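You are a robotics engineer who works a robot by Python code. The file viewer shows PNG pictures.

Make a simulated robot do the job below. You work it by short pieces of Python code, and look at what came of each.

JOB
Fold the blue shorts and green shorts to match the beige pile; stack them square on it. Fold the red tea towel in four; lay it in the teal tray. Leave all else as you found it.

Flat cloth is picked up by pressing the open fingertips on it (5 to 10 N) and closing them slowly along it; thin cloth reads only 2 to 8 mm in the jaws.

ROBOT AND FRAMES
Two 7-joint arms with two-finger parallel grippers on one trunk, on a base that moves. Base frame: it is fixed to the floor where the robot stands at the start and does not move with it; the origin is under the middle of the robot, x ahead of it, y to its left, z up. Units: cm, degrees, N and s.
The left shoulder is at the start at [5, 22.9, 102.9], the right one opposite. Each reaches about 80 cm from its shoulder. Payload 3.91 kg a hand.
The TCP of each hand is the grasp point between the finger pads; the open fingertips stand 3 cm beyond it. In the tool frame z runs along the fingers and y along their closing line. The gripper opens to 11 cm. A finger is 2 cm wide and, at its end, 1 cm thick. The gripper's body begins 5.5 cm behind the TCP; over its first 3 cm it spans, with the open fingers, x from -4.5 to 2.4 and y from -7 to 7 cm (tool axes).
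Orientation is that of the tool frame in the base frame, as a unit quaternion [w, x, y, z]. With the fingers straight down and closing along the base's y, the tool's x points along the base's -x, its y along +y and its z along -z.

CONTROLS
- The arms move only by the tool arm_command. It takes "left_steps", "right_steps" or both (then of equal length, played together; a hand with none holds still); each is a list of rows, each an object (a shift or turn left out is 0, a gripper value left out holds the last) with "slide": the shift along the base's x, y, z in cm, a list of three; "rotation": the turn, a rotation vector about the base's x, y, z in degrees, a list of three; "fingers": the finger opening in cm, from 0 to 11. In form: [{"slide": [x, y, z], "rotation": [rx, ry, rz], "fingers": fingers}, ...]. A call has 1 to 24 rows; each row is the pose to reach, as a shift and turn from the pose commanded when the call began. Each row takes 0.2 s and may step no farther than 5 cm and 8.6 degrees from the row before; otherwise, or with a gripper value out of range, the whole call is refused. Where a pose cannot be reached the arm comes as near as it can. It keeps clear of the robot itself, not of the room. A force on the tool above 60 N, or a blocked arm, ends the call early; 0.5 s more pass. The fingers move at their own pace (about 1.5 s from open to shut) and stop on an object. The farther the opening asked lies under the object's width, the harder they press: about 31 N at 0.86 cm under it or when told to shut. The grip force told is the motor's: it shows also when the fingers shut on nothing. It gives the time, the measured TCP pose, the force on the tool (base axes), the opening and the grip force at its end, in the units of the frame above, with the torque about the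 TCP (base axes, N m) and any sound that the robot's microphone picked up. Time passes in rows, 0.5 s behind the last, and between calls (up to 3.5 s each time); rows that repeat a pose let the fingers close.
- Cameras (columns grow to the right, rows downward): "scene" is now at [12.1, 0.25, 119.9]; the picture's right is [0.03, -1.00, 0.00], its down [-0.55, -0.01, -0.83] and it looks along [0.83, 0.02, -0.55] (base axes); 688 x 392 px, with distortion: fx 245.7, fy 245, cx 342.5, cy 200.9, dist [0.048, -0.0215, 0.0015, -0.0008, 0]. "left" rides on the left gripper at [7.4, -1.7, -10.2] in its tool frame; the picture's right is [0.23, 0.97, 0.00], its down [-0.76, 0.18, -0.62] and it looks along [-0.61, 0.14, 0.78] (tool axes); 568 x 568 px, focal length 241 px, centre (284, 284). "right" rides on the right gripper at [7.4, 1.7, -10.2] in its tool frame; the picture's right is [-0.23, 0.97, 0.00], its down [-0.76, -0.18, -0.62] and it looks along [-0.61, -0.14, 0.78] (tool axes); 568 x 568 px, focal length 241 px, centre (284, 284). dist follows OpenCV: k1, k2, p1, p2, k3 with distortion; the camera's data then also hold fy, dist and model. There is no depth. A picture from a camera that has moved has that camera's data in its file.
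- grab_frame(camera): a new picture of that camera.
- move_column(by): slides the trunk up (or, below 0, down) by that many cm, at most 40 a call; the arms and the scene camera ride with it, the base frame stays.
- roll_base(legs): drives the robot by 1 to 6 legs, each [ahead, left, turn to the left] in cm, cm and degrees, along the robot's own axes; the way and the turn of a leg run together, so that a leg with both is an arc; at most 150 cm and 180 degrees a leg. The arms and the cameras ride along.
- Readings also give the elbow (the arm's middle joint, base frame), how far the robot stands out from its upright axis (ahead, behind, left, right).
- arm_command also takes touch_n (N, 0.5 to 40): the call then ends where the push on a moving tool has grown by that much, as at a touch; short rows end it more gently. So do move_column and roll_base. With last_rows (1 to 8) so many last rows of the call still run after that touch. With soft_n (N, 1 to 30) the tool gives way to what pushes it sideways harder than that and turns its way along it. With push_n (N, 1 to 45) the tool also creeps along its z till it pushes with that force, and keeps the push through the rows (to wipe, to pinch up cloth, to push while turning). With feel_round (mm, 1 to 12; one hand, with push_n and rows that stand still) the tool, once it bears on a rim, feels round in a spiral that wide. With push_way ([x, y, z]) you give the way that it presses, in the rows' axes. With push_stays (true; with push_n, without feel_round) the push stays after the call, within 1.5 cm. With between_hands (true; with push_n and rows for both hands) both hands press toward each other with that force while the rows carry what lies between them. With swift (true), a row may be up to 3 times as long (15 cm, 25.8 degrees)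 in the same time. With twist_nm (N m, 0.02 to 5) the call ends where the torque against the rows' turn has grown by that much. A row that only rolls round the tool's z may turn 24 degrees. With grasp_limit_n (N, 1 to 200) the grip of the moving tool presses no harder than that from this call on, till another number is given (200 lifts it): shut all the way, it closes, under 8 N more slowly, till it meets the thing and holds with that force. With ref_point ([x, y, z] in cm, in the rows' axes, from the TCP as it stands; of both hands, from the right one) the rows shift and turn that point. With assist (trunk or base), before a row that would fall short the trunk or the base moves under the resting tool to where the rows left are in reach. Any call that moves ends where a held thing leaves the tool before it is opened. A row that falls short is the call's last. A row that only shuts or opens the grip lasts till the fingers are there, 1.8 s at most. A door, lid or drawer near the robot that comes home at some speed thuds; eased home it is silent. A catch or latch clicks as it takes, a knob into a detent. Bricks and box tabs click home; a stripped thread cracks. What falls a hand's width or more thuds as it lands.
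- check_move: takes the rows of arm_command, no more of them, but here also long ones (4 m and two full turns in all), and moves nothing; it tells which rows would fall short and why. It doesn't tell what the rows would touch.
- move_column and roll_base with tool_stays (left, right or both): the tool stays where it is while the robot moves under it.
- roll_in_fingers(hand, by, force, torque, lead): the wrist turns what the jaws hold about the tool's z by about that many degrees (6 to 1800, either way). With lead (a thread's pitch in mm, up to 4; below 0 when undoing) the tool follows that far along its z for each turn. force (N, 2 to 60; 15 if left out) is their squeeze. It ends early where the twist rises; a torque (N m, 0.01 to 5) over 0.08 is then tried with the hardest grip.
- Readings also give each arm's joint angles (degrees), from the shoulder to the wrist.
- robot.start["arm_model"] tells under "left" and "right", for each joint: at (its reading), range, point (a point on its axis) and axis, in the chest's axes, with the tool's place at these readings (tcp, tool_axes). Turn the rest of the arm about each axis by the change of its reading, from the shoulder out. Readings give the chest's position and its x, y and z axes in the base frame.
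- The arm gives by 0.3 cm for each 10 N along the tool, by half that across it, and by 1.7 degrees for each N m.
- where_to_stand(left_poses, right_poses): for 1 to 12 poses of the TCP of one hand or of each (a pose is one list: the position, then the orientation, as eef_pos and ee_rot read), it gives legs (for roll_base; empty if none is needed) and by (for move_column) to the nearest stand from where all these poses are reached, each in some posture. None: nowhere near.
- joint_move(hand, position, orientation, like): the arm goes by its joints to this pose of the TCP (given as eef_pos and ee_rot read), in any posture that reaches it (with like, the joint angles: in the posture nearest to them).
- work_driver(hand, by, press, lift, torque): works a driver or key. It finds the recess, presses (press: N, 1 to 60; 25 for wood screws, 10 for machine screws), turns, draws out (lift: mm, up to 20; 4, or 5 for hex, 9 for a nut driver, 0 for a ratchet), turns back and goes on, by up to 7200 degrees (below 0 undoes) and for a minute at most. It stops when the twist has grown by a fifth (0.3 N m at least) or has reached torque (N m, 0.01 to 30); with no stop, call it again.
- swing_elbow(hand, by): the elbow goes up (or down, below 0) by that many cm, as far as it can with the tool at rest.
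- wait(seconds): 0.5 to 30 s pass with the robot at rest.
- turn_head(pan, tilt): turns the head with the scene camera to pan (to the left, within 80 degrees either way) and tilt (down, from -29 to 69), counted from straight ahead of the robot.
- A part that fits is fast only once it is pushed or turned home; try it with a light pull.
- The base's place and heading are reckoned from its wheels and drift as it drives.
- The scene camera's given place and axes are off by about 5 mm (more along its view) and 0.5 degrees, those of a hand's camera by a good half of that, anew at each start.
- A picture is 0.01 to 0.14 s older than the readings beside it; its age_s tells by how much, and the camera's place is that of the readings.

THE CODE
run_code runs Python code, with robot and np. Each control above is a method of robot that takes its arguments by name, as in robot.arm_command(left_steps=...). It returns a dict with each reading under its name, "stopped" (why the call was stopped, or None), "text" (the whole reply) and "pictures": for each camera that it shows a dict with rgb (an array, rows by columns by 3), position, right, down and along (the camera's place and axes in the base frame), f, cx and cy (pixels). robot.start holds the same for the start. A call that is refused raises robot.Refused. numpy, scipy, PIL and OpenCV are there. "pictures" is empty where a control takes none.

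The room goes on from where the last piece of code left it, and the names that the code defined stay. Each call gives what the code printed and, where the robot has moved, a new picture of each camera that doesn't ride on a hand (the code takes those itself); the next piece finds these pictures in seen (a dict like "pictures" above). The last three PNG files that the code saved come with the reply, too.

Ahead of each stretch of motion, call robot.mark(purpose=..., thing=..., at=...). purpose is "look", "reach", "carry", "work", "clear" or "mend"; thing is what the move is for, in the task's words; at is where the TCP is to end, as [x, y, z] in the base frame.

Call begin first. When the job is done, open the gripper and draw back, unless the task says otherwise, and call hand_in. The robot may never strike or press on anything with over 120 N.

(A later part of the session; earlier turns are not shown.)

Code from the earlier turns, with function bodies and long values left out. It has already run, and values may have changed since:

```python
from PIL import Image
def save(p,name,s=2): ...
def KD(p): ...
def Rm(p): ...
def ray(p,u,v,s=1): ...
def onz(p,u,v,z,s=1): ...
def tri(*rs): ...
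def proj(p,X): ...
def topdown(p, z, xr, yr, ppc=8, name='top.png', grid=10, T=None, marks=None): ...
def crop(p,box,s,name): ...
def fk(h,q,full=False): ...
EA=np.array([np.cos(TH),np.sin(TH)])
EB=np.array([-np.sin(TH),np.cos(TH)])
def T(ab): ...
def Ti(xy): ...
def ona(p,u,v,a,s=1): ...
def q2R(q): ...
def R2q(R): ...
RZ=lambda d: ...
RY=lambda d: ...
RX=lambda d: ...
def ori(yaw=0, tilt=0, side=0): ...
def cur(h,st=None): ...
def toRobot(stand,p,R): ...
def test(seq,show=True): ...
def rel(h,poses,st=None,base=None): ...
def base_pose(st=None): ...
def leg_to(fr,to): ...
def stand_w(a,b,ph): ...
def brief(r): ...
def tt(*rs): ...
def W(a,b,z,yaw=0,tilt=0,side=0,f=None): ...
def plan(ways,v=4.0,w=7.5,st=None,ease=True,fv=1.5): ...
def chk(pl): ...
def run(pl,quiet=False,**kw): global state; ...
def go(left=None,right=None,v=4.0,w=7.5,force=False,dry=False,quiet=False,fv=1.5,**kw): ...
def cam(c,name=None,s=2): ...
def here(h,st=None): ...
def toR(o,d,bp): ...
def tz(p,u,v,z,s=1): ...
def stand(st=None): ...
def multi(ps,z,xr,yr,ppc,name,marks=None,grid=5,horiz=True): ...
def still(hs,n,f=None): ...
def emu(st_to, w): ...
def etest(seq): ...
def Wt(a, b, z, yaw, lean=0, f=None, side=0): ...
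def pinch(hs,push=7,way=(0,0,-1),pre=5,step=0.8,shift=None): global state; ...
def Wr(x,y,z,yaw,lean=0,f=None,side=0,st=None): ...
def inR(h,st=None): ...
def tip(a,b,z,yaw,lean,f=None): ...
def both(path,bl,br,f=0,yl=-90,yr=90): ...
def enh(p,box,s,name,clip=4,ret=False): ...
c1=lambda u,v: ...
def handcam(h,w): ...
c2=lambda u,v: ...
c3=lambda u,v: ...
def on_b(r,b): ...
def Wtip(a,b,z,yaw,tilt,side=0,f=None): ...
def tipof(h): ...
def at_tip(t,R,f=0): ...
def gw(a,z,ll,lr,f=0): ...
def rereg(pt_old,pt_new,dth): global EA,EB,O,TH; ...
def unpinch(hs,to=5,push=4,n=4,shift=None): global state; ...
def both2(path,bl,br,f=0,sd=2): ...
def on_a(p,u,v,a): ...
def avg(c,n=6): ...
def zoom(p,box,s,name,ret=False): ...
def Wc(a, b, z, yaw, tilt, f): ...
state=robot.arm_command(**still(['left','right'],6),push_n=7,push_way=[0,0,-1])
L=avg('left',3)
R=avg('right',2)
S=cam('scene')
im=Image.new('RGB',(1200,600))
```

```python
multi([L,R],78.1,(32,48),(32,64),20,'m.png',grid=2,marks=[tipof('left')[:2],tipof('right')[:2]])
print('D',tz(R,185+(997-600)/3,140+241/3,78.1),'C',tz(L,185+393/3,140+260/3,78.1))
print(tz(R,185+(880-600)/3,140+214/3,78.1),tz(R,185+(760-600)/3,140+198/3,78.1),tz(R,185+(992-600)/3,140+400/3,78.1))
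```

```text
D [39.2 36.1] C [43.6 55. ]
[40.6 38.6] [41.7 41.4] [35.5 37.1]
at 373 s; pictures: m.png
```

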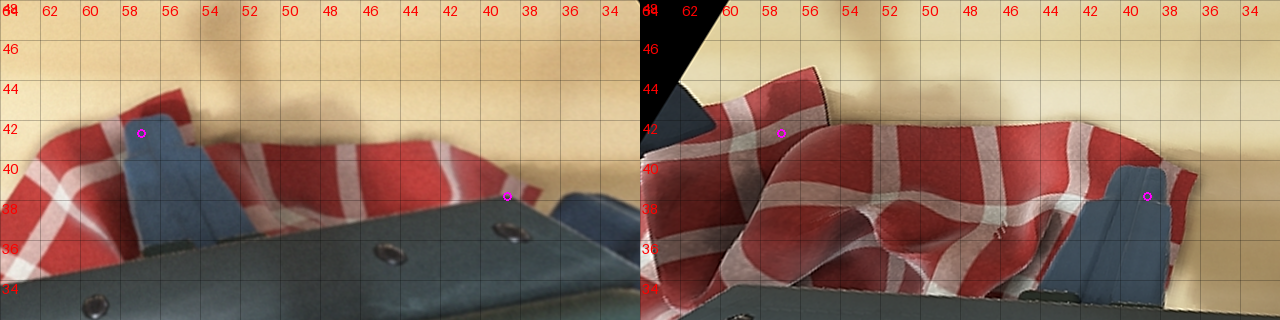

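```python
robot.mark(purpose='mend',thing='red tea towel',at=[*T([38.5,40.4]),81])
go(left=[Wc(41.3,59,85.5,5,28,3),Wc(41.3,60.5,87,0,26,5)],right=[Wc(39.2,40,84,-10,21,5),Wc(39.5,40.3,81.6,-12,20,5)],v=2,fv=1.3,quiet=True)
state=robot.arm_command(**still(['right'],6),push_n=8,push_way=[0,0,-1]); brief(state)
R=avg('right',2); zoom(R,(185,140,385,340),4,'h.png')
```

```text
stopped None; time 375.9; robot x, y, heading [33.59, 26.46, -3.3]; chest position [33.61, 26.35, 105.07]; stands out [72.0, 30.0, 36.0, 32.0]; 
left ab z [40.  60.5 87. ] F [0.0, 0.4, 0.9] gap 5.02 grip 0.0 q [87.0, 15.5, -86.1, 56.7, -111.4, 71.7, 42.9] elb [  8.  78. 104.]
right ab z [38.5 40.5 81. ] F [-1.3, -1.7, 8.7] gap 5.05 grip 0.2 q [84.2, 8.9, -91.8, 49.9, -109.6, 72.8, 57.2] elb [  9.  23. 102.]
  > right joints allow a turn about the tool's z of: [120.0, -230.0]
  > stops so far: 1
at 376 s; pictures: scene, h.png
```

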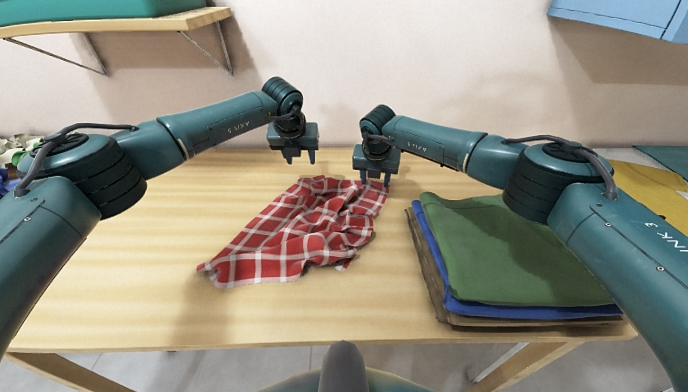

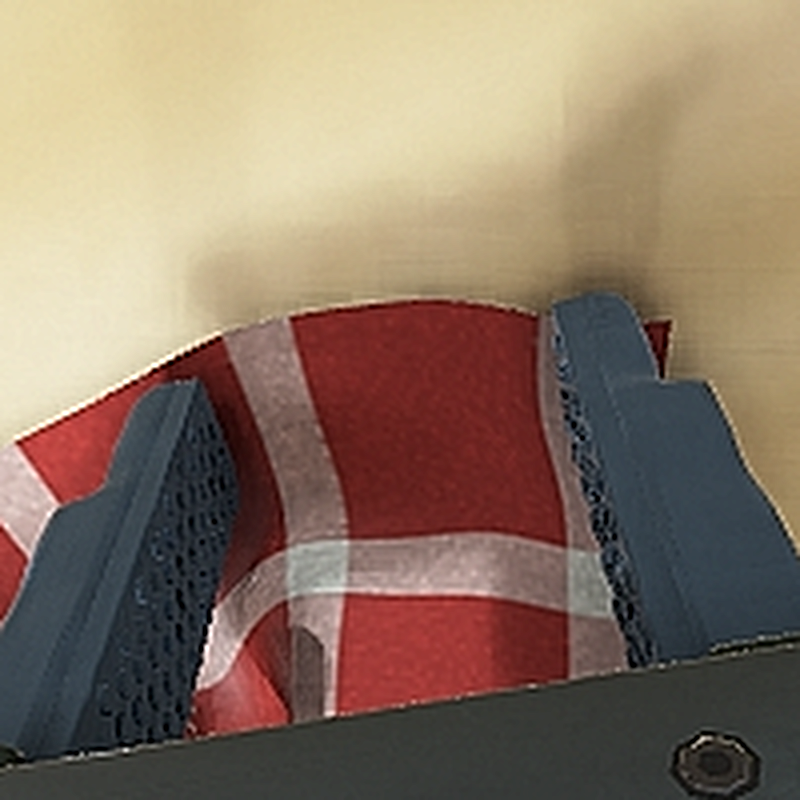

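```python
pinch(['right'],push=8,pre=0,step=0.5)
R=avg('right',2); zoom(R,(185,140,385,340),4,'h.png')
```

```text
stopped None; time 379.9; robot x, y, heading [33.59, 26.46, -3.3]; chest position [33.63, 26.36, 105.07]; stands out [72.0, 30.0, 36.0, 32.0]; 
left ab z [40.  60.5 87. ] F [0.1, 0.5, 0.9] gap 5.02 grip 0.0 q [87.1, 15.5, -86.1, 56.7, -111.4, 71.7, 42.9] elb [  8.  78. 104.]
right ab z [38.5 40.5 81. ] F [1.0, -1.1, 8.1] gap 0.25 grip 31.4 q [84.2, 9.0, -91.8, 50.1, -109.8, 72.8, 57.4] elb [  9.  23. 102.]
  > right joints allow a turn about the tool's z of: [120.0, -230.0]
  > stops so far: 1
at 380 s; pictures: scene, h.png
```

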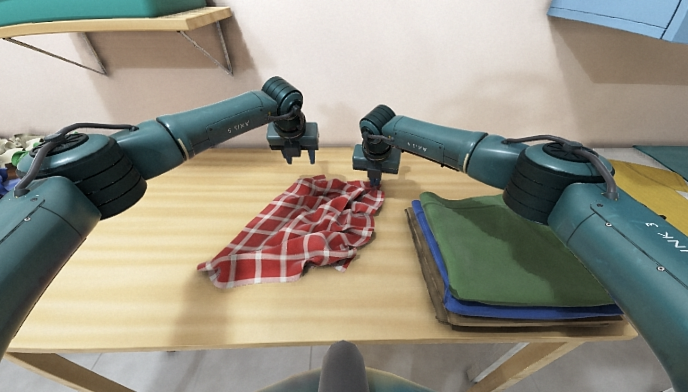

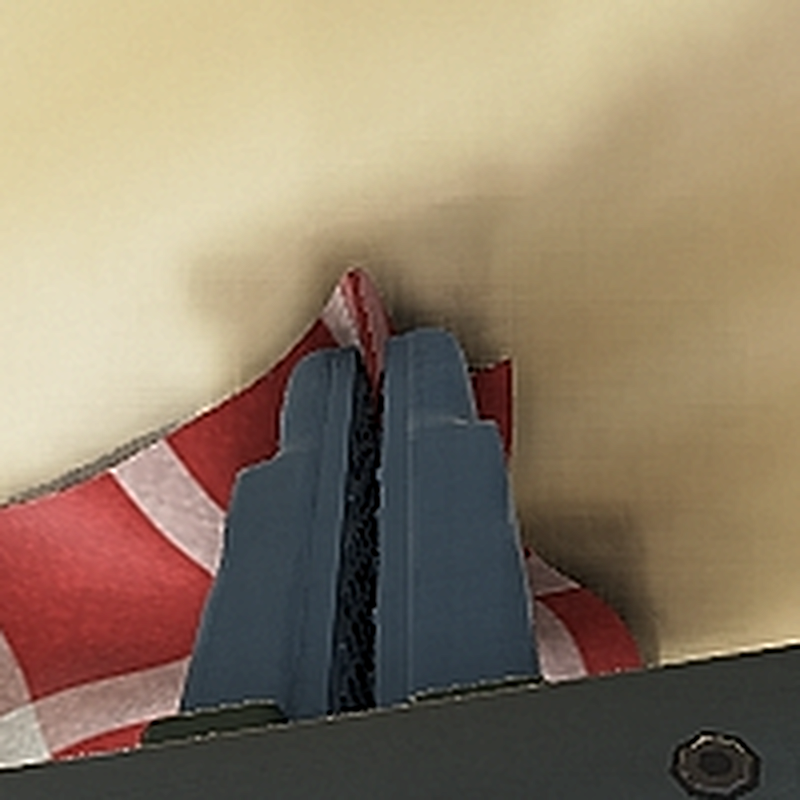

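```python
robot.mark(purpose='work',thing='red tea towel',at=[*T([39.5,33]),84.5])
go(right=[Wc(39.8,39.5,83.5,-10,22,0),Wc(41,33,84.5,-3,25,0)],v=2)
L=avg('left',3); R=avg('right',2); S=cam('scene')
im=Image.new('RGB',(1136,568)); im.paste(Image.fromarray(L['rgb']),(0,0)); im.paste(Image.fromarray(R['rgb']),(568,0)); im.save('h.png')
multi([L,R],78.1,(30,50),(32,66),20,'m.png',grid=2,marks=[tipof('left')[:2],tipof('right')[:2]])
```

```text
stopped None; time 381.6; robot x, y, heading [33.59, 26.46, -3.3]; chest position [33.71, 26.37, 105.08]; stands out [72.0, 30.0, 36.0, 39.0]; 
left ab z [40.  60.5 87. ] F [0.0, 0.5, 1.1] gap 5.02 grip 0.0 q [87.1, 15.5, -86.0, 56.7, -111.4, 71.7, 42.9] elb [  8.  78. 104.]
right ab z [39.7 33.1 84.1] F [0.5, -0.1, -0.1] gap 0.25 grip 30.9 q [86.4, 22.7, -90.5, 61.0, -109.5, 68.7, 46.0] elb [  7.  16. 103.]
  > right joints allow a turn about the tool's z of: [130.0, -220.0]
  > stops so far: 1
at 382 s; pictures: scene, h.png, m.png
```

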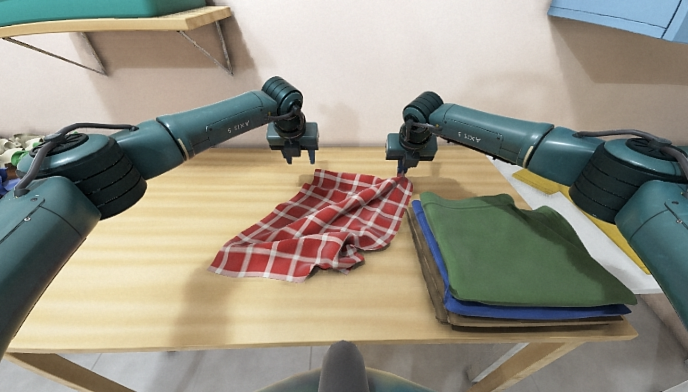

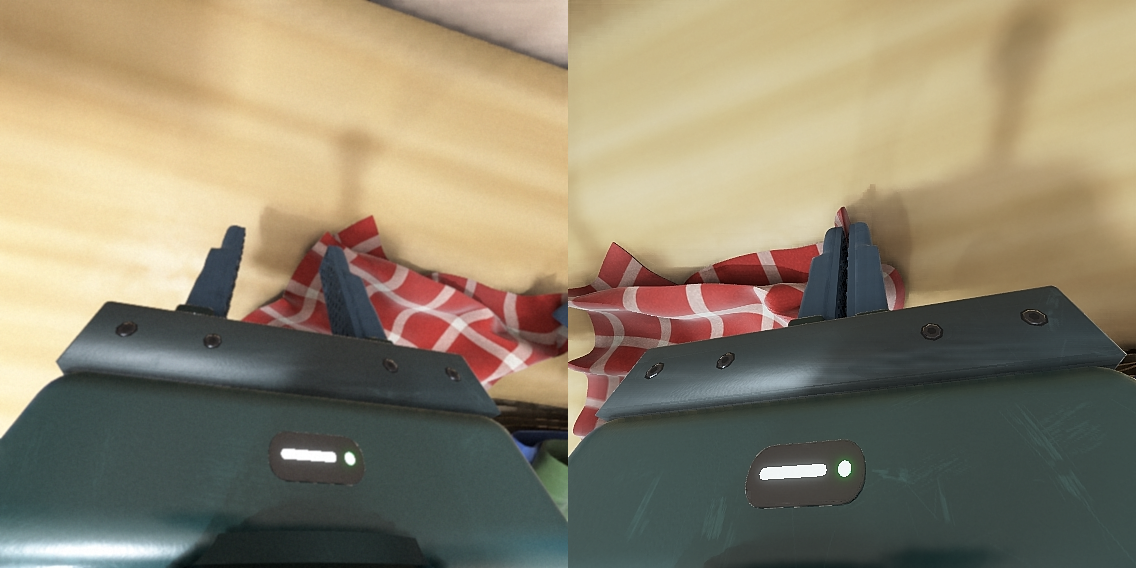

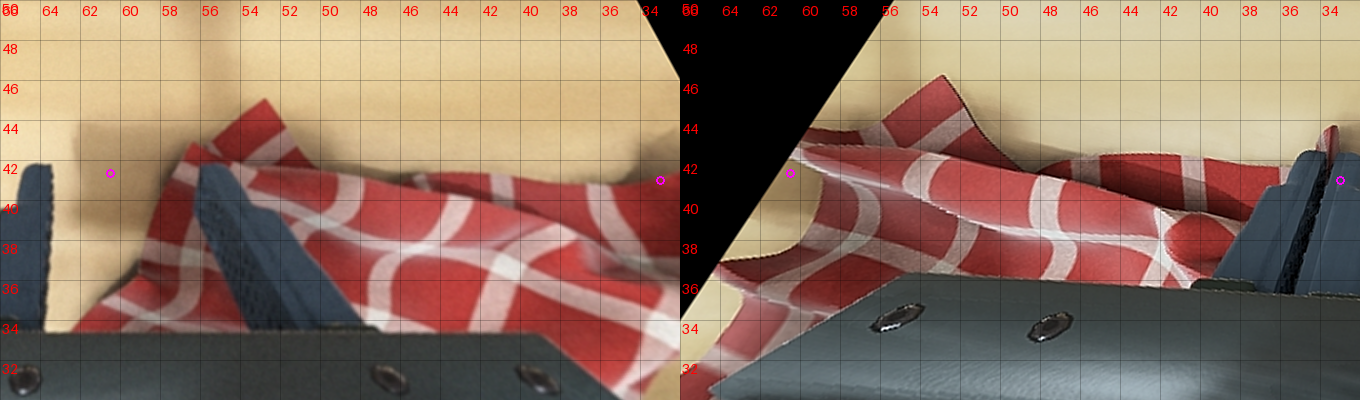

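```python
S=avg('scene'); zoom(S,(200,155,420,295),6,'e1.png'); multi([S],79,(0,52),(28,80),18,'m.png')
```

```text
at 382 s; pictures: e1.png, m.png
```

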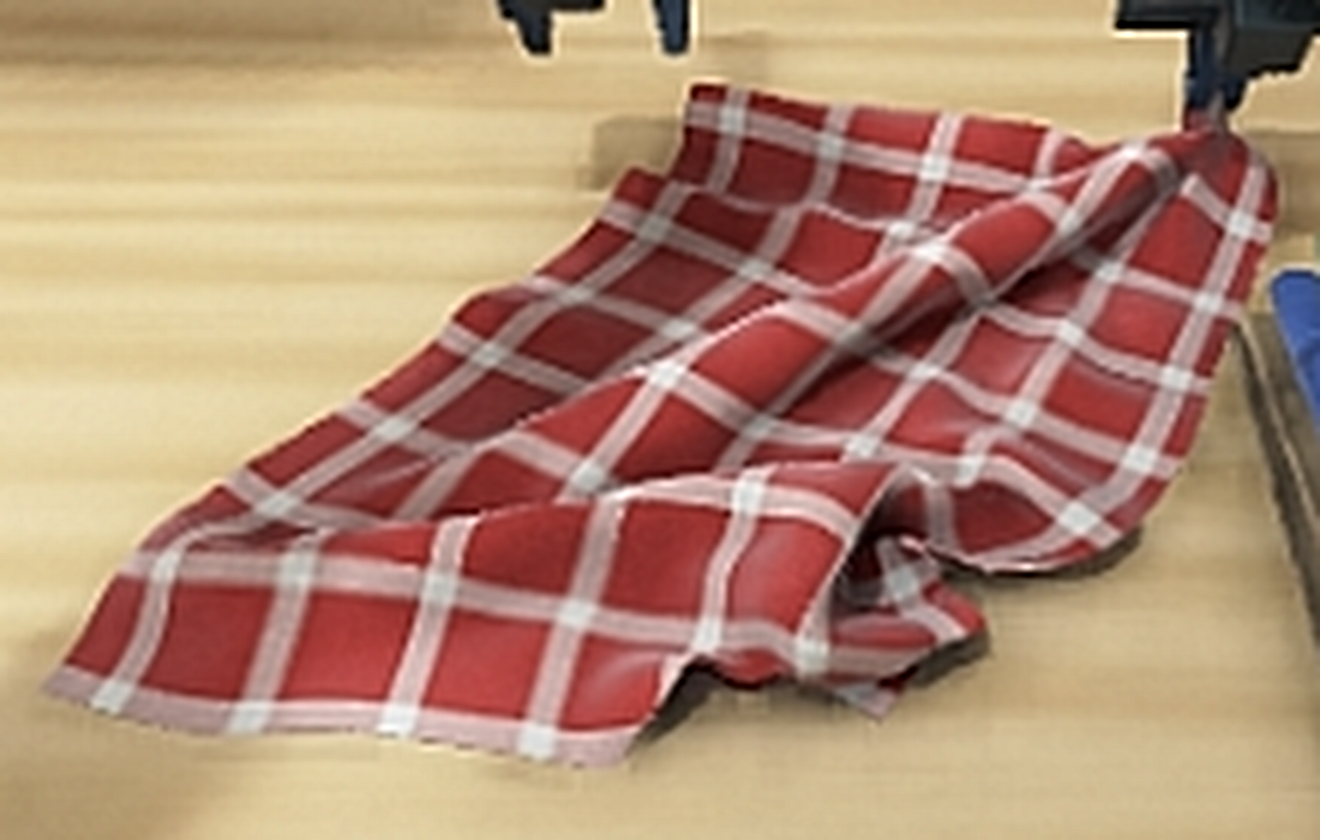

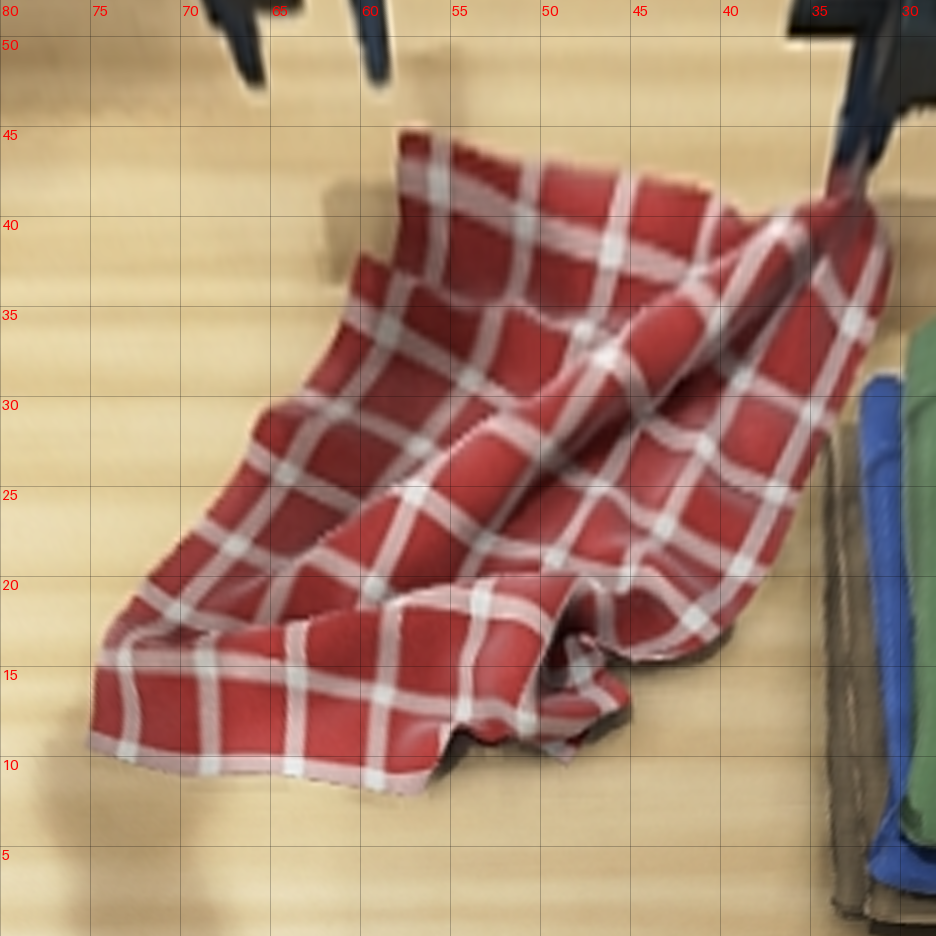

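```python
robot.mark(purpose='work',thing='red tea towel',at=[*T([22,62.5]),81])
go(left=[Wc(35,59,87,-5,22,4),Wc(31.3,57.7,84,-10,20,4),Wc(31.3,57.7,81.5,-10,20,4)],v=3,quiet=True)
rows=[dict(slide=[0,0,0])]*4+[dict(slide=np.r_[(-8.5*EA+4.5*EB)*t,0].round(2).tolist()) for t in np.linspace(0,1,7)[1:]]
state=robot.arm_command(left_steps=rows,push_n=3,push_way=[0,0,-1]); brief(state)
robot.mark(purpose='reach',thing='red tea towel',at=[*T([38,54]),87])
l=here('left')
go(left=[W(l[0]+0.5,l[1],86,-10,20,0,4.5),Wc(34,57,88,0,22,5),Wc(38,55,87.5,0,24,5)],v=3.5,quiet=True)
L=avg('left',3); R=avg('right',2); S=avg('scene',3)
im=Image.new('RGB',(1136,568)); im.paste(Image.fromarray(L['rgb']),(0,0)); im.paste(Image.fromarray(R['rgb']),(568,0)); im.save('h.png')
multi([L,R],78.1,(30,50),(32,66),20,'m.png',grid=2,marks=[tipof('left')[:2],tipof('right')[:2]]); zoom(S,(200,135,420,305),5,'e1.png')
```

```text
stopped None; time 385.9; robot x, y, heading [33.59, 26.46, -3.3]; chest position [33.72, 26.36, 105.08]; stands out [71.0, 30.0, 47.0, 39.0]; 
left ab z [21.7 62.4 81. ] F [0.1, 0.3, 1.3] gap 4.03 grip 0.0 q [79.9, 39.9, -89.0, 107.5, -116.4, 76.5, 59.8] elb [  2.  90. 101.]
right ab z [39.7 33.1 84.1] F [0.5, 0.1, -0.1] gap 0.25 grip 31.2 q [86.3, 22.6, -90.6, 60.9, -109.5, 68.7, 46.0] elb [  7.  16. 103.]
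  > left joints allow a turn about the tool's z of: [240.0, -150.0]
  > stops so far: 1
at 388 s; pictures: scene, h.png, m.png, e1.png
```

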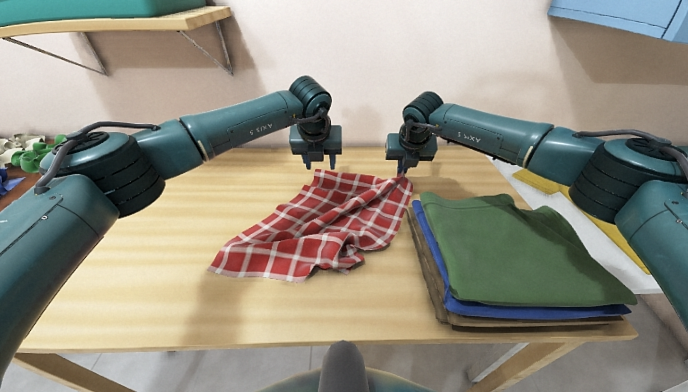

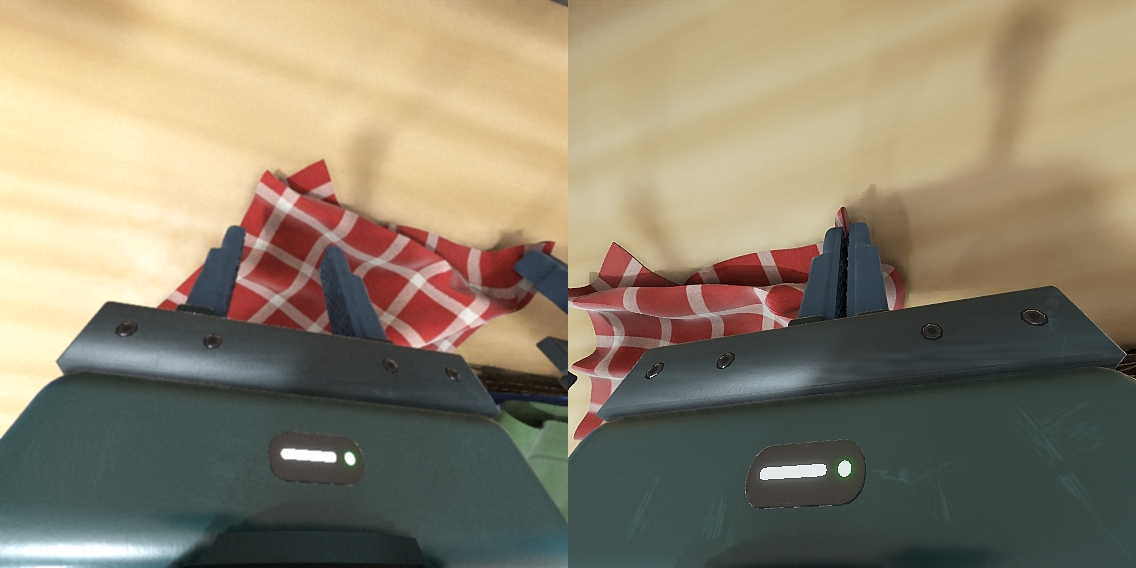

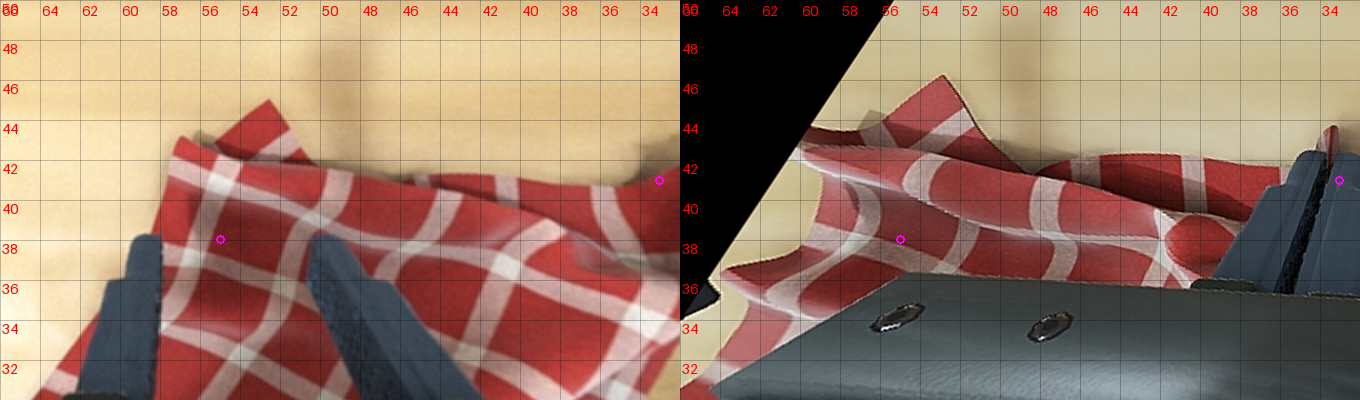

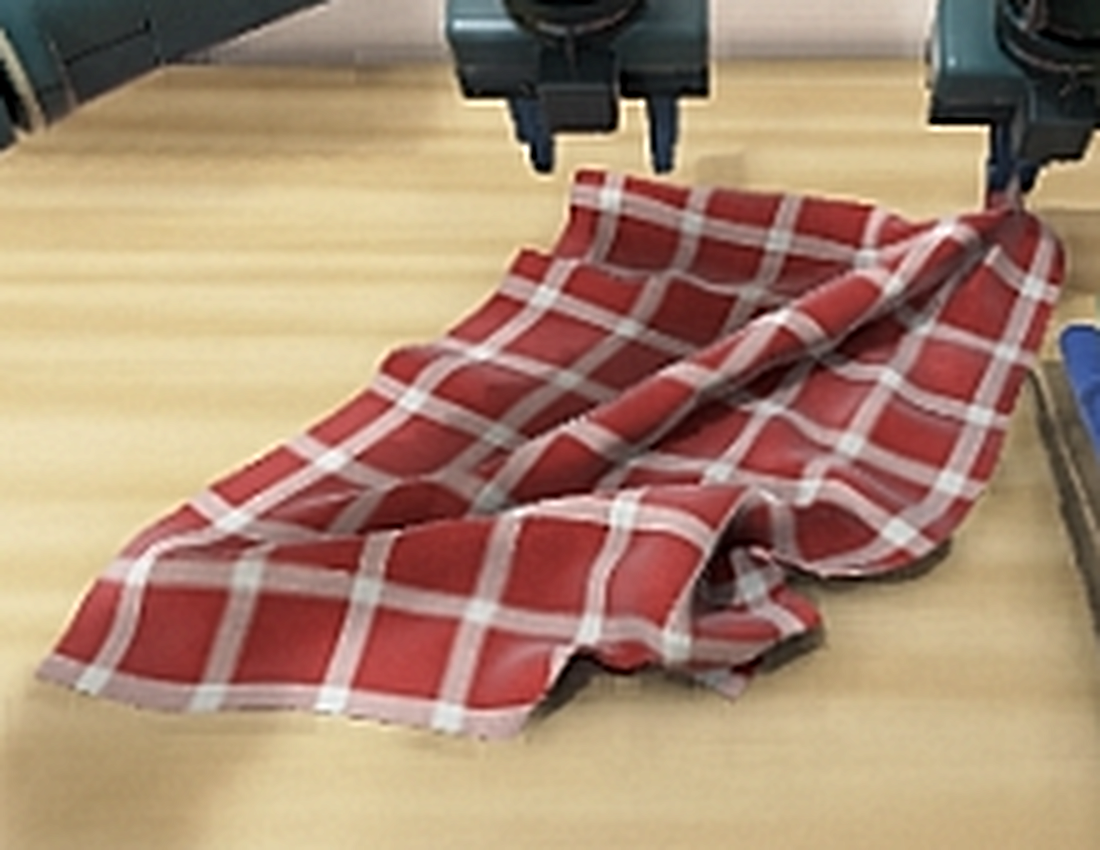

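```python
robot.mark(purpose='mend',thing='red tea towel',at=[*T([22,62.5]),80.8])
go(left=[Wc(32,57.3,85.5,-8,18,3.5),Wc(31.3,57.7,81.4,-10,15,3.5)],v=3,quiet=True)
state=robot.arm_command(**still(['left'],6),push_n=7,push_way=[0,0,-1]); brief(state)
rows=[dict(slide=np.r_[(-8.5*EA+4.5*EB)*t,0].round(2).tolist()) for t in np.linspace(0,1,9)[1:]]
state=robot.arm_command(left_steps=rows,push_n=7,push_way=[0,0,-1]); brief(state)
R=avg('right',2); S=avg('scene',3); save(R,'h.png',1.5); zoom(S,(200,135,420,305),5,'e1.png')
```

```text
stopped None; time 390.9; robot x, y, heading [33.59, 26.46, -3.3]; chest position [33.67, 26.36, 105.09]; stands out [71.0, 30.0, 39.0, 39.0]; 
left ab z [30.5 57.8 81. ] F [-0.6, 0.8, 6.8] gap 3.5 grip 0.6 q [80.6, 21.9, -86.0, 76.5, -109.3, 77.6, 45.1] elb [  6.  82. 100.]
right ab z [39.7 33.1 84.1] F [0.2, 0.1, 0.0] gap 0.25 grip 30.9 q [86.3, 22.6, -90.6, 60.9, -109.5, 68.7, 46.0] elb [  7.  16. 103.]
  > left joints allow a turn about the tool's z of: [220.0, -130.0]
  > stops so far: 1
stopped None; time 393.0; robot x, y, heading [33.59, 26.46, -3.3]; chest position [33.69, 26.34, 105.09]; stands out [71.0, 30.0, 46.0, 39.0]; 
left ab z [22.2 62.1 81. ] F [2.6, -3.8, 7.4] gap 3.44 grip 0.0 q [78.7, 37.6, -86.2, 103.0, -112.1, 79.5, 55.6] elb [  2.  89. 100.]
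right ab z [39.6 33.3 84.1] F [-1.6, 3.6, -0.4] gap 0.25 grip 31.0 q [86.3, 22.5, -90.5, 61.0, -109.2, 68.7, 46.1] elb [  7.  16. 103.]
  > left joints allow a turn about the tool's z of: [230.0, -120.0]
  > stops so far: 1
at 393 s; pictures: scene, h.png, e1.png
```

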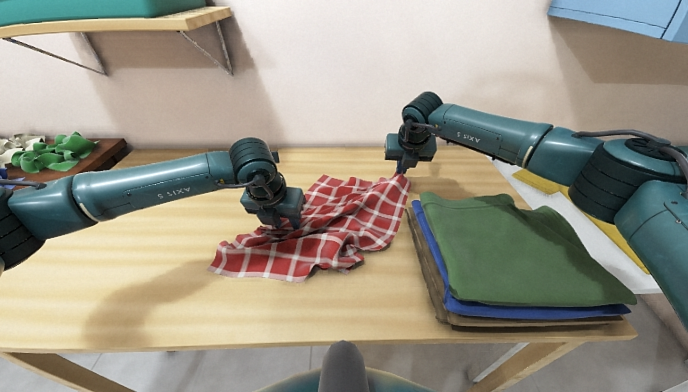

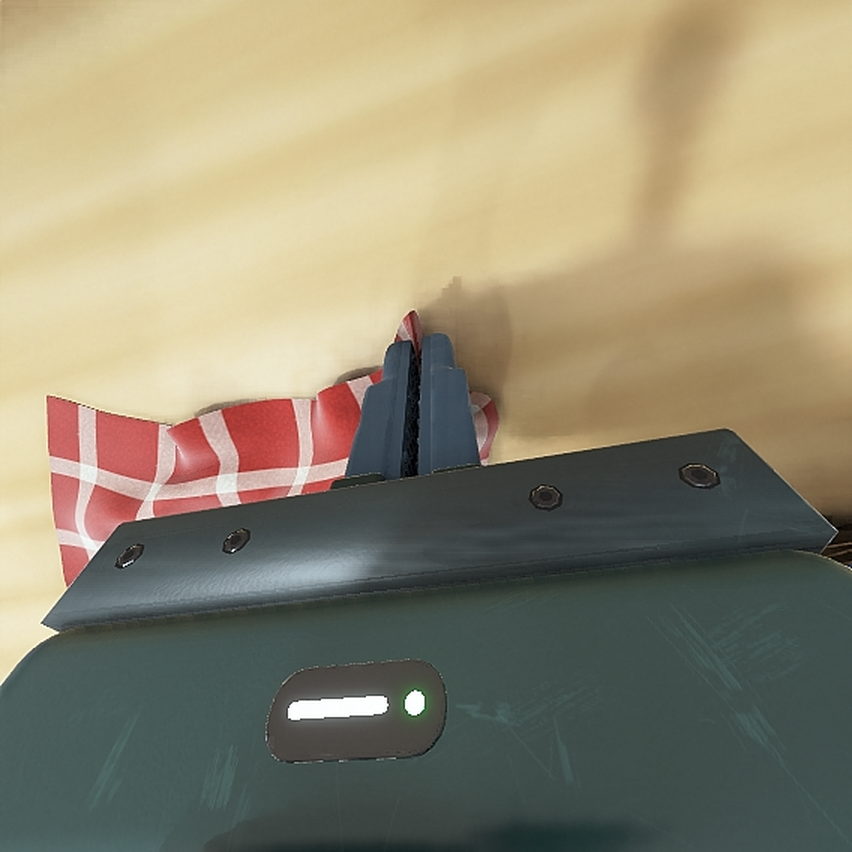

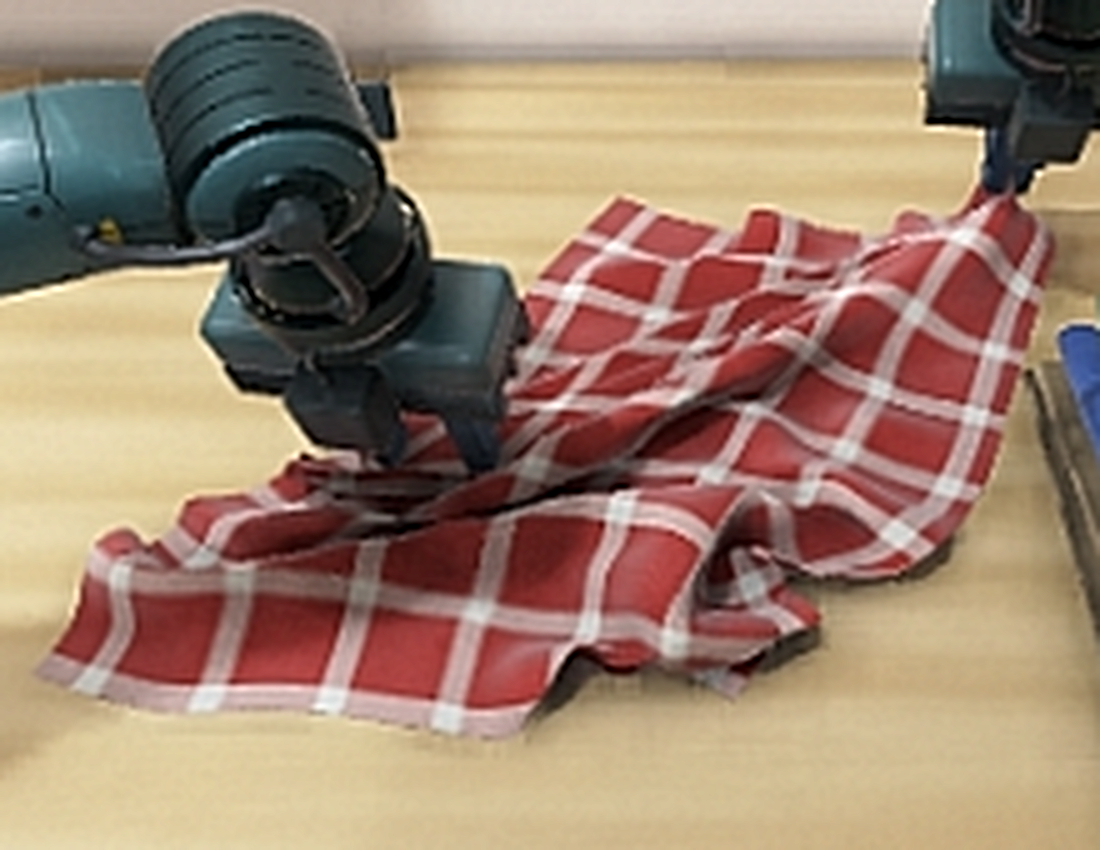

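```python
print(tz(S,200+620/5,135+197/5,78),tz(R,48/1.5,396/1.5,78.1))
robot.mark(purpose='reach',thing='red tea towel',at=[*T([39.5,50.5]),81])
l=here('left')
go(left=[W(l[0]+0.8,l[1]-1.3,81.1,-10,15,0,3.5),W(l[0]+1.5,l[1]-1.8,85.5,-10,15,0,4),Wc(34,55,87.5,-5,20,5),Wc(41,51.5,86,-8,24,5)],v=3,quiet=True)
L=avg('left',3); R=avg('right',2); S=avg('scene',3)
im=Image.new('RGB',(1136,568)); im.paste(Image.fromarray(L['rgb']),(0,0)); im.paste(Image.fromarray(R['rgb']),(568,0)); im.save('h.png')
multi([L,R],78.1,(30,50),(32,66),20,'m.png',grid=2,marks=[tipof('left')[:2],tipof('right')[:2]])
```

```text
[43.2 55.1] [44.7 55.5]
at 396 s; pictures: scene, h.png, m.png
```

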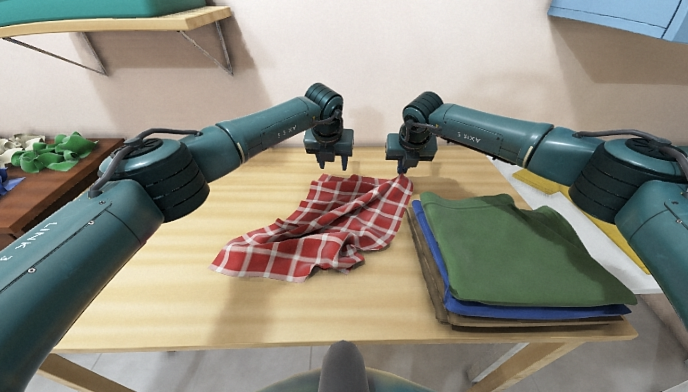

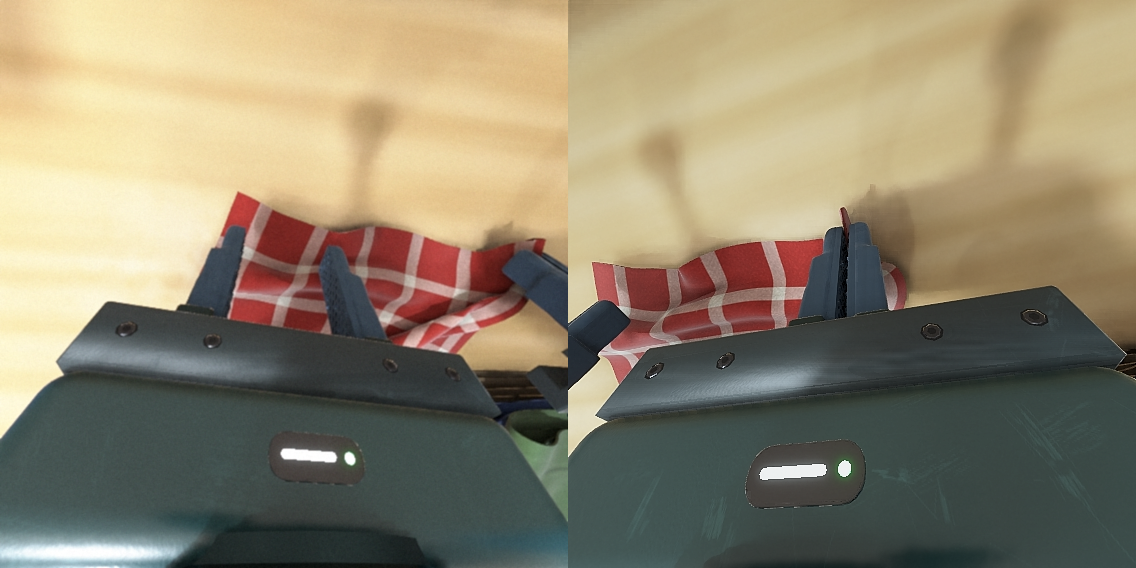

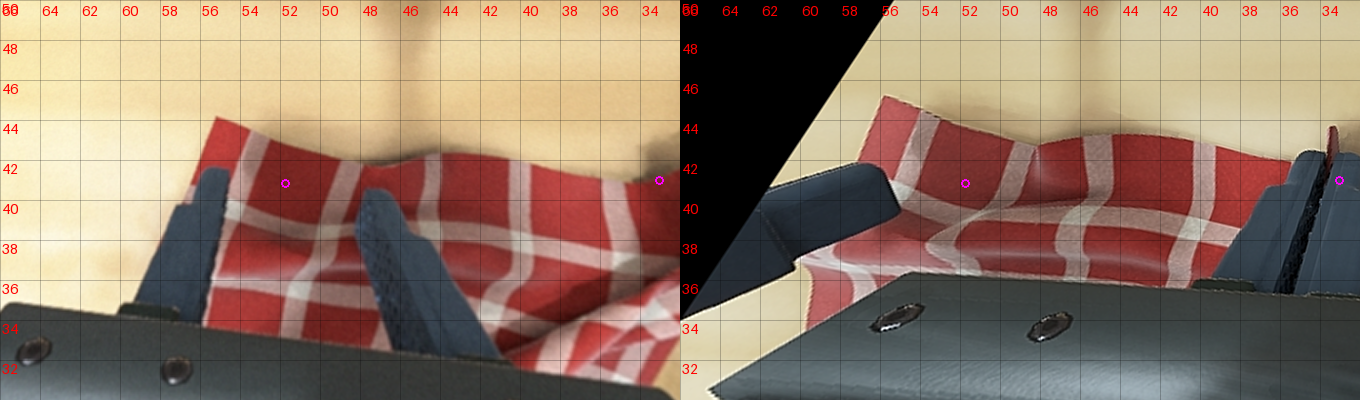

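```python
for tl in (22,24,26,28):
    t=chk(plan({'left':[Wc(42.5,51.55,81.0,-16,tl,5)]},2,7.5)); print(tl,t[:60])
    if 'every row' in t: break
tl+=1
go(left=[Wc(42.5,51.55,83.5,-16,tl,5),Wc(42.5,51.55,81.55,-16,tl,5)],v=2,quiet=True)
state=robot.arm_command(**still(['left'],6),push_n=8,push_way=[0,0,-1]); brief(state)
L0=avg('left',2)
pinch(['left'],push=8,pre=0,step=0.5)
L=avg('left',2)
im=Image.new('RGB',(1200,600)); im.paste(zoom(L0,(185,140,385,340),3,None),(0,0)); im.paste(zoom(L,(185,140,385,340),3,None),(600,0)); im.save('h.png')
```

```text
22 every row is in reach
stopped None; time 398.2; robot x, y, heading [33.59, 26.46, -3.3]; chest position [33.65, 26.37, 105.07]; stands out [74.0, 30.0, 30.0, 39.0]; 
left ab z [41.4 51.9 81.1] F [-1.2, 1.9, 7.9] gap 5.02 grip 0.1 q [81.4, -3.9, -82.0, 28.7, -108.4, 64.5, 17.6] elb [  8.  68. 101.]
right ab z [39.7 33.1 84.1] F [0.6, 0.0, 0.2] gap 0.25 grip 31.4 q [86.3, 22.6, -90.6, 60.9, -109.5, 68.7, 46.1] elb [  7.  16. 103.]
  > left joints allow a turn about the tool's z of: [190.0, -150.0]
  > stops so far: 1
stopped None; time 402.4; robot x, y, heading [33.58, 26.46, -3.3]; chest position [33.65, 26.36, 105.07]; stands out [74.0, 30.0, 30.0, 39.0]; 
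left ab z [41.4 51.8 81.1] F [-0.5, 0.4, 7.8] gap 0.25 grip 30.6 q [81.3, -3.4, -82.2, 29.9, -108.6, 64.3, 18.5] elb [  8.  68. 101.]
right ab z [39.7 33.1 84.1] F [0.7, 0.4, 0.0] gap 0.25 grip 31.0 q [86.3, 22.6, -90.6, 60.9, -109.5, 68.7, 46.1] elb [  7.  16. 103.]
  > left joints allow a turn about the tool's z of: [190.0, -150.0]
  > stops so far: 1
at 402 s; pictures: scene, h.png
```

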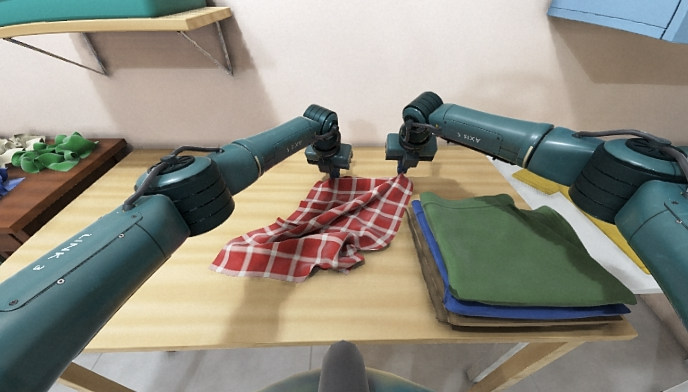

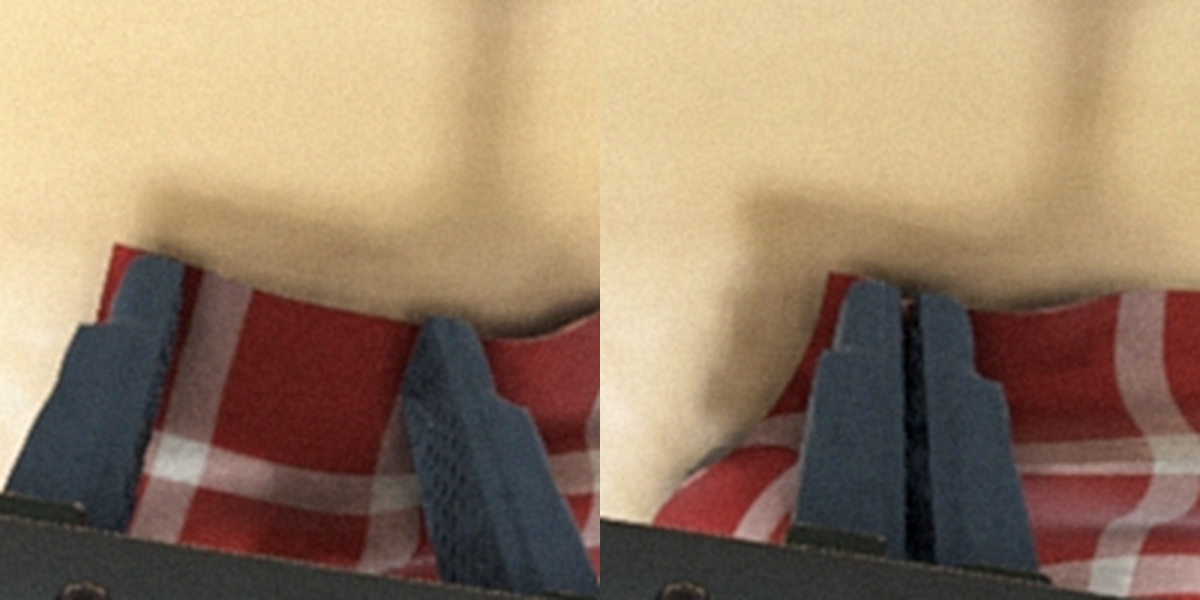

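```python
def pair(path,w=18.6,f=0):
    return dict(left=[Wtip(a,b+w/2,z,0,t,0,f) for a,b,z,t in path],right=[Wtip(a,b-w/2,z,0,t,0,f) for a,b,z,t in path])
print(tipof('left'),tipof('right'))
path=[(41,44,84,26),(36,51,97,32),(26,56,113,42),(14,56.5,130,52)]
go(**pair(path),v=3.5,dry=True)
robot.mark(purpose='work',thing='red tea towel',at=[*T([12,65.8]),132])
go(**pair(path),v=3.5)
S=avg('scene',3); save(S,'s.png',2); L=cam('left'); R=cam('right')
im=Image.new('RGB',(1136,568)); im.paste(Image.fromarray(L['rgb']),(0,0)); im.paste(Image.fromarray(R['rgb']),(568,0)); im.save('h.png')
```

```text
[42.51558641 51.44250815 78.3775082 ] [40.92822711 33.02766319 81.40798105]
CHECK 20 every row is in reach
stopped None; time 406.9; robot x, y, heading [33.59, 26.46, -3.3]; chest position [33.71, 26.33, 105.06]; stands out [42.0, 30.0, 48.0, 35.0]; 
left ab z [ 11.6  65.9 131.4] F [0.1, 0.9, 1.3] gap 0.25 grip 31.3 q [142.4, 38.5, -75.5, 97.2, -86.9, 104.5, 58.7] elb [ -8.  90. 126.]
right ab z [ 11.7  47.2 131.8] F [0.6, 0.1, -0.1] gap 0.25 grip 31.4 q [145.2, 14.5, -78.6, 84.5, -88.1, 103.0, 70.8] elb [ -5.  20. 130.]
  > left joints allow a turn about the tool's z of: [230.0, -110.0]
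  > right joints allow a turn about the tool's z of: [100.0, -240.0]
  > stops so far: 1
at 408 s; pictures: scene, s.png, h.png
```

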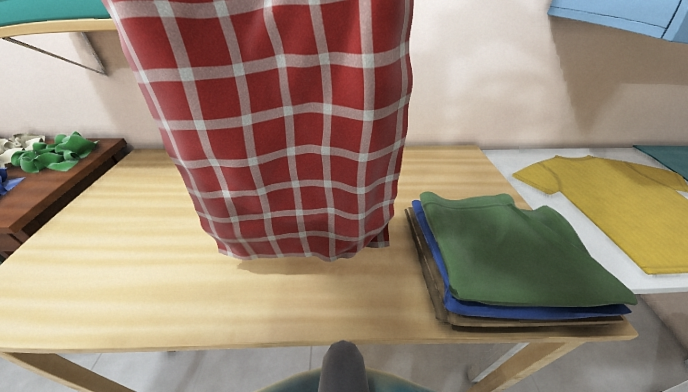

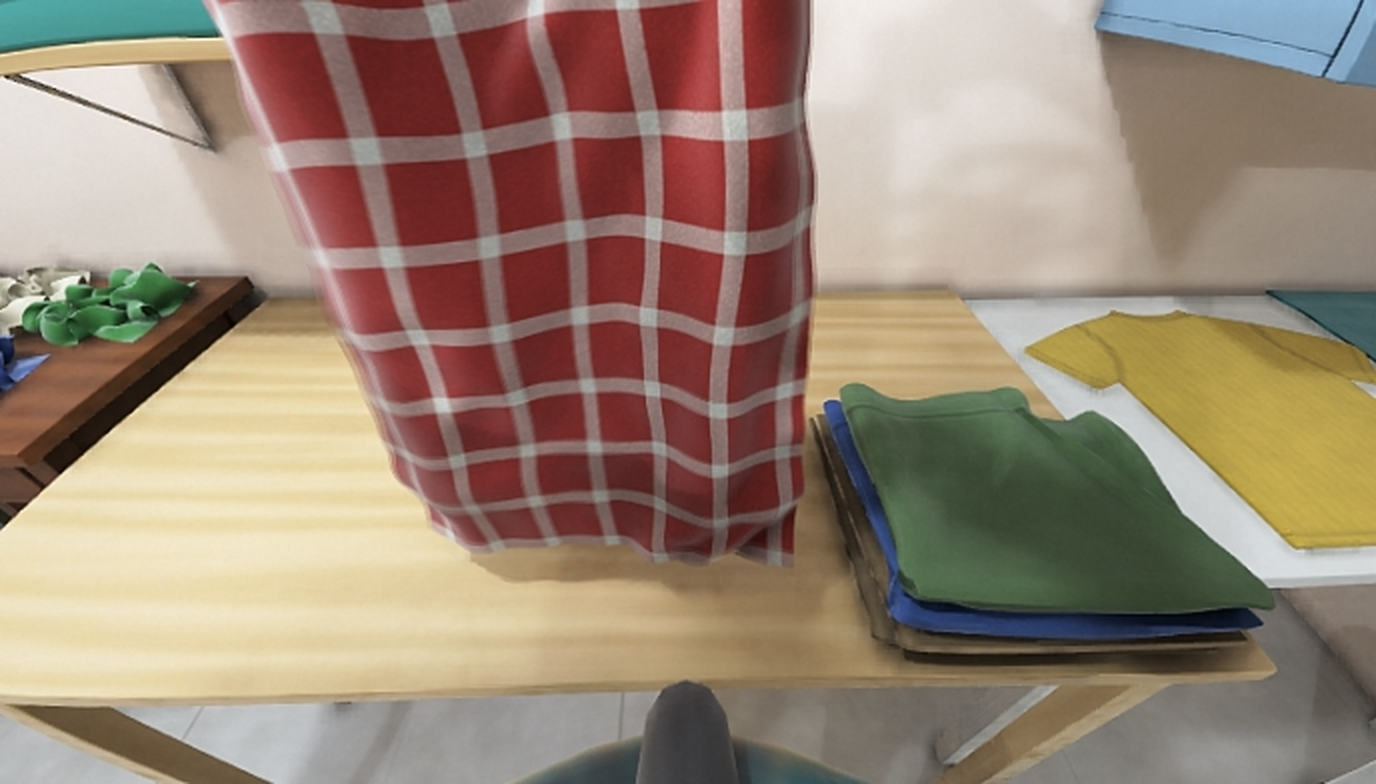

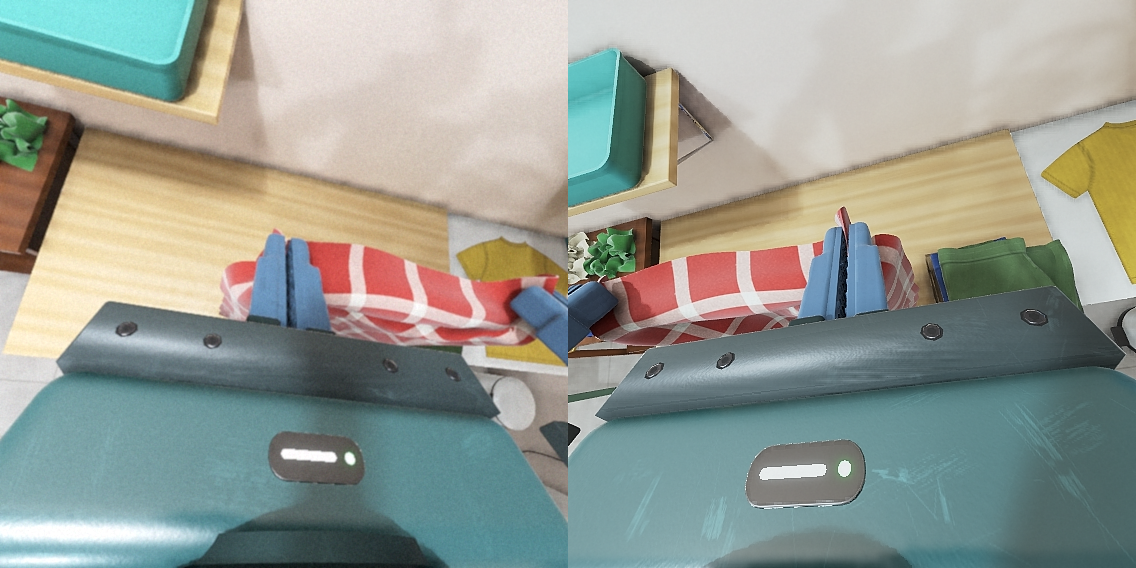

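```python
S_hang=S; L_hang=L; R_hang=R
for a in (11,13,15): print(on_a(S,270,274,a),on_a(S,396,283,a),on_a(S,215,260,a))
path=[(12,56,127.5,52),(17,55.7,124,51),(27,55.5,114.5,48),(38,55.5,103,46),(43,55.5,96.5,45)]
robot.mark(purpose='work',thing='red tea towel',at=[*T([41,64.8]),98.6])
go(**pair(path),v=3.0)
S=avg('scene',3); save(S,'s.png',2); L=cam('left'); R=cam('right')
im=Image.new('RGB',(1136,568)); im.paste(Image.fromarray(L['rgb']),(0,0)); im.paste(Image.fromarray(R['rgb']),(568,0)); im.save('h.png')
multi([S],78.2,(0,52),(28,80),18,'m.png')
```

```text
[11.  63.8 76.5] [11.  38.1 73.5] [11.  73.1 81.3]
[13.  64.9 73.2] [13.  37.3 69.9] [13.  74.9 78.4]
[15.  66.  69.9] [15.  36.5 66.4] [15.  76.7 75.4]
stopped None; time 412.4; robot x, y, heading [33.59, 26.46, -3.3]; chest position [33.69, 26.34, 105.06]; stands out [71.0, 30.0, 42.0, 33.0]; 
left ab z [40.8 64.8 98.7] F [-0.2, 0.9, 1.5] gap 0.25 grip 30.9 q [102.0, 28.0, -96.8, 74.8, -115.1, 61.7, 54.6] elb [  5.  85. 111.]
right ab z [40.8 46.2 98.7] F [0.6, -0.1, 0.3] gap 0.25 grip 30.4 q [104.9, 9.0, -102.4, 63.6, -112.1, 63.4, 63.8] elb [  8.  23. 113.]
  > left joints allow a turn about the tool's z of: [230.0, -150.0]
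  > right joints allow a turn about the tool's z of: [130.0, -230.0]
  > stops so far: 1
at 413 s; pictures: scene, s.png, h.png, m.png
```

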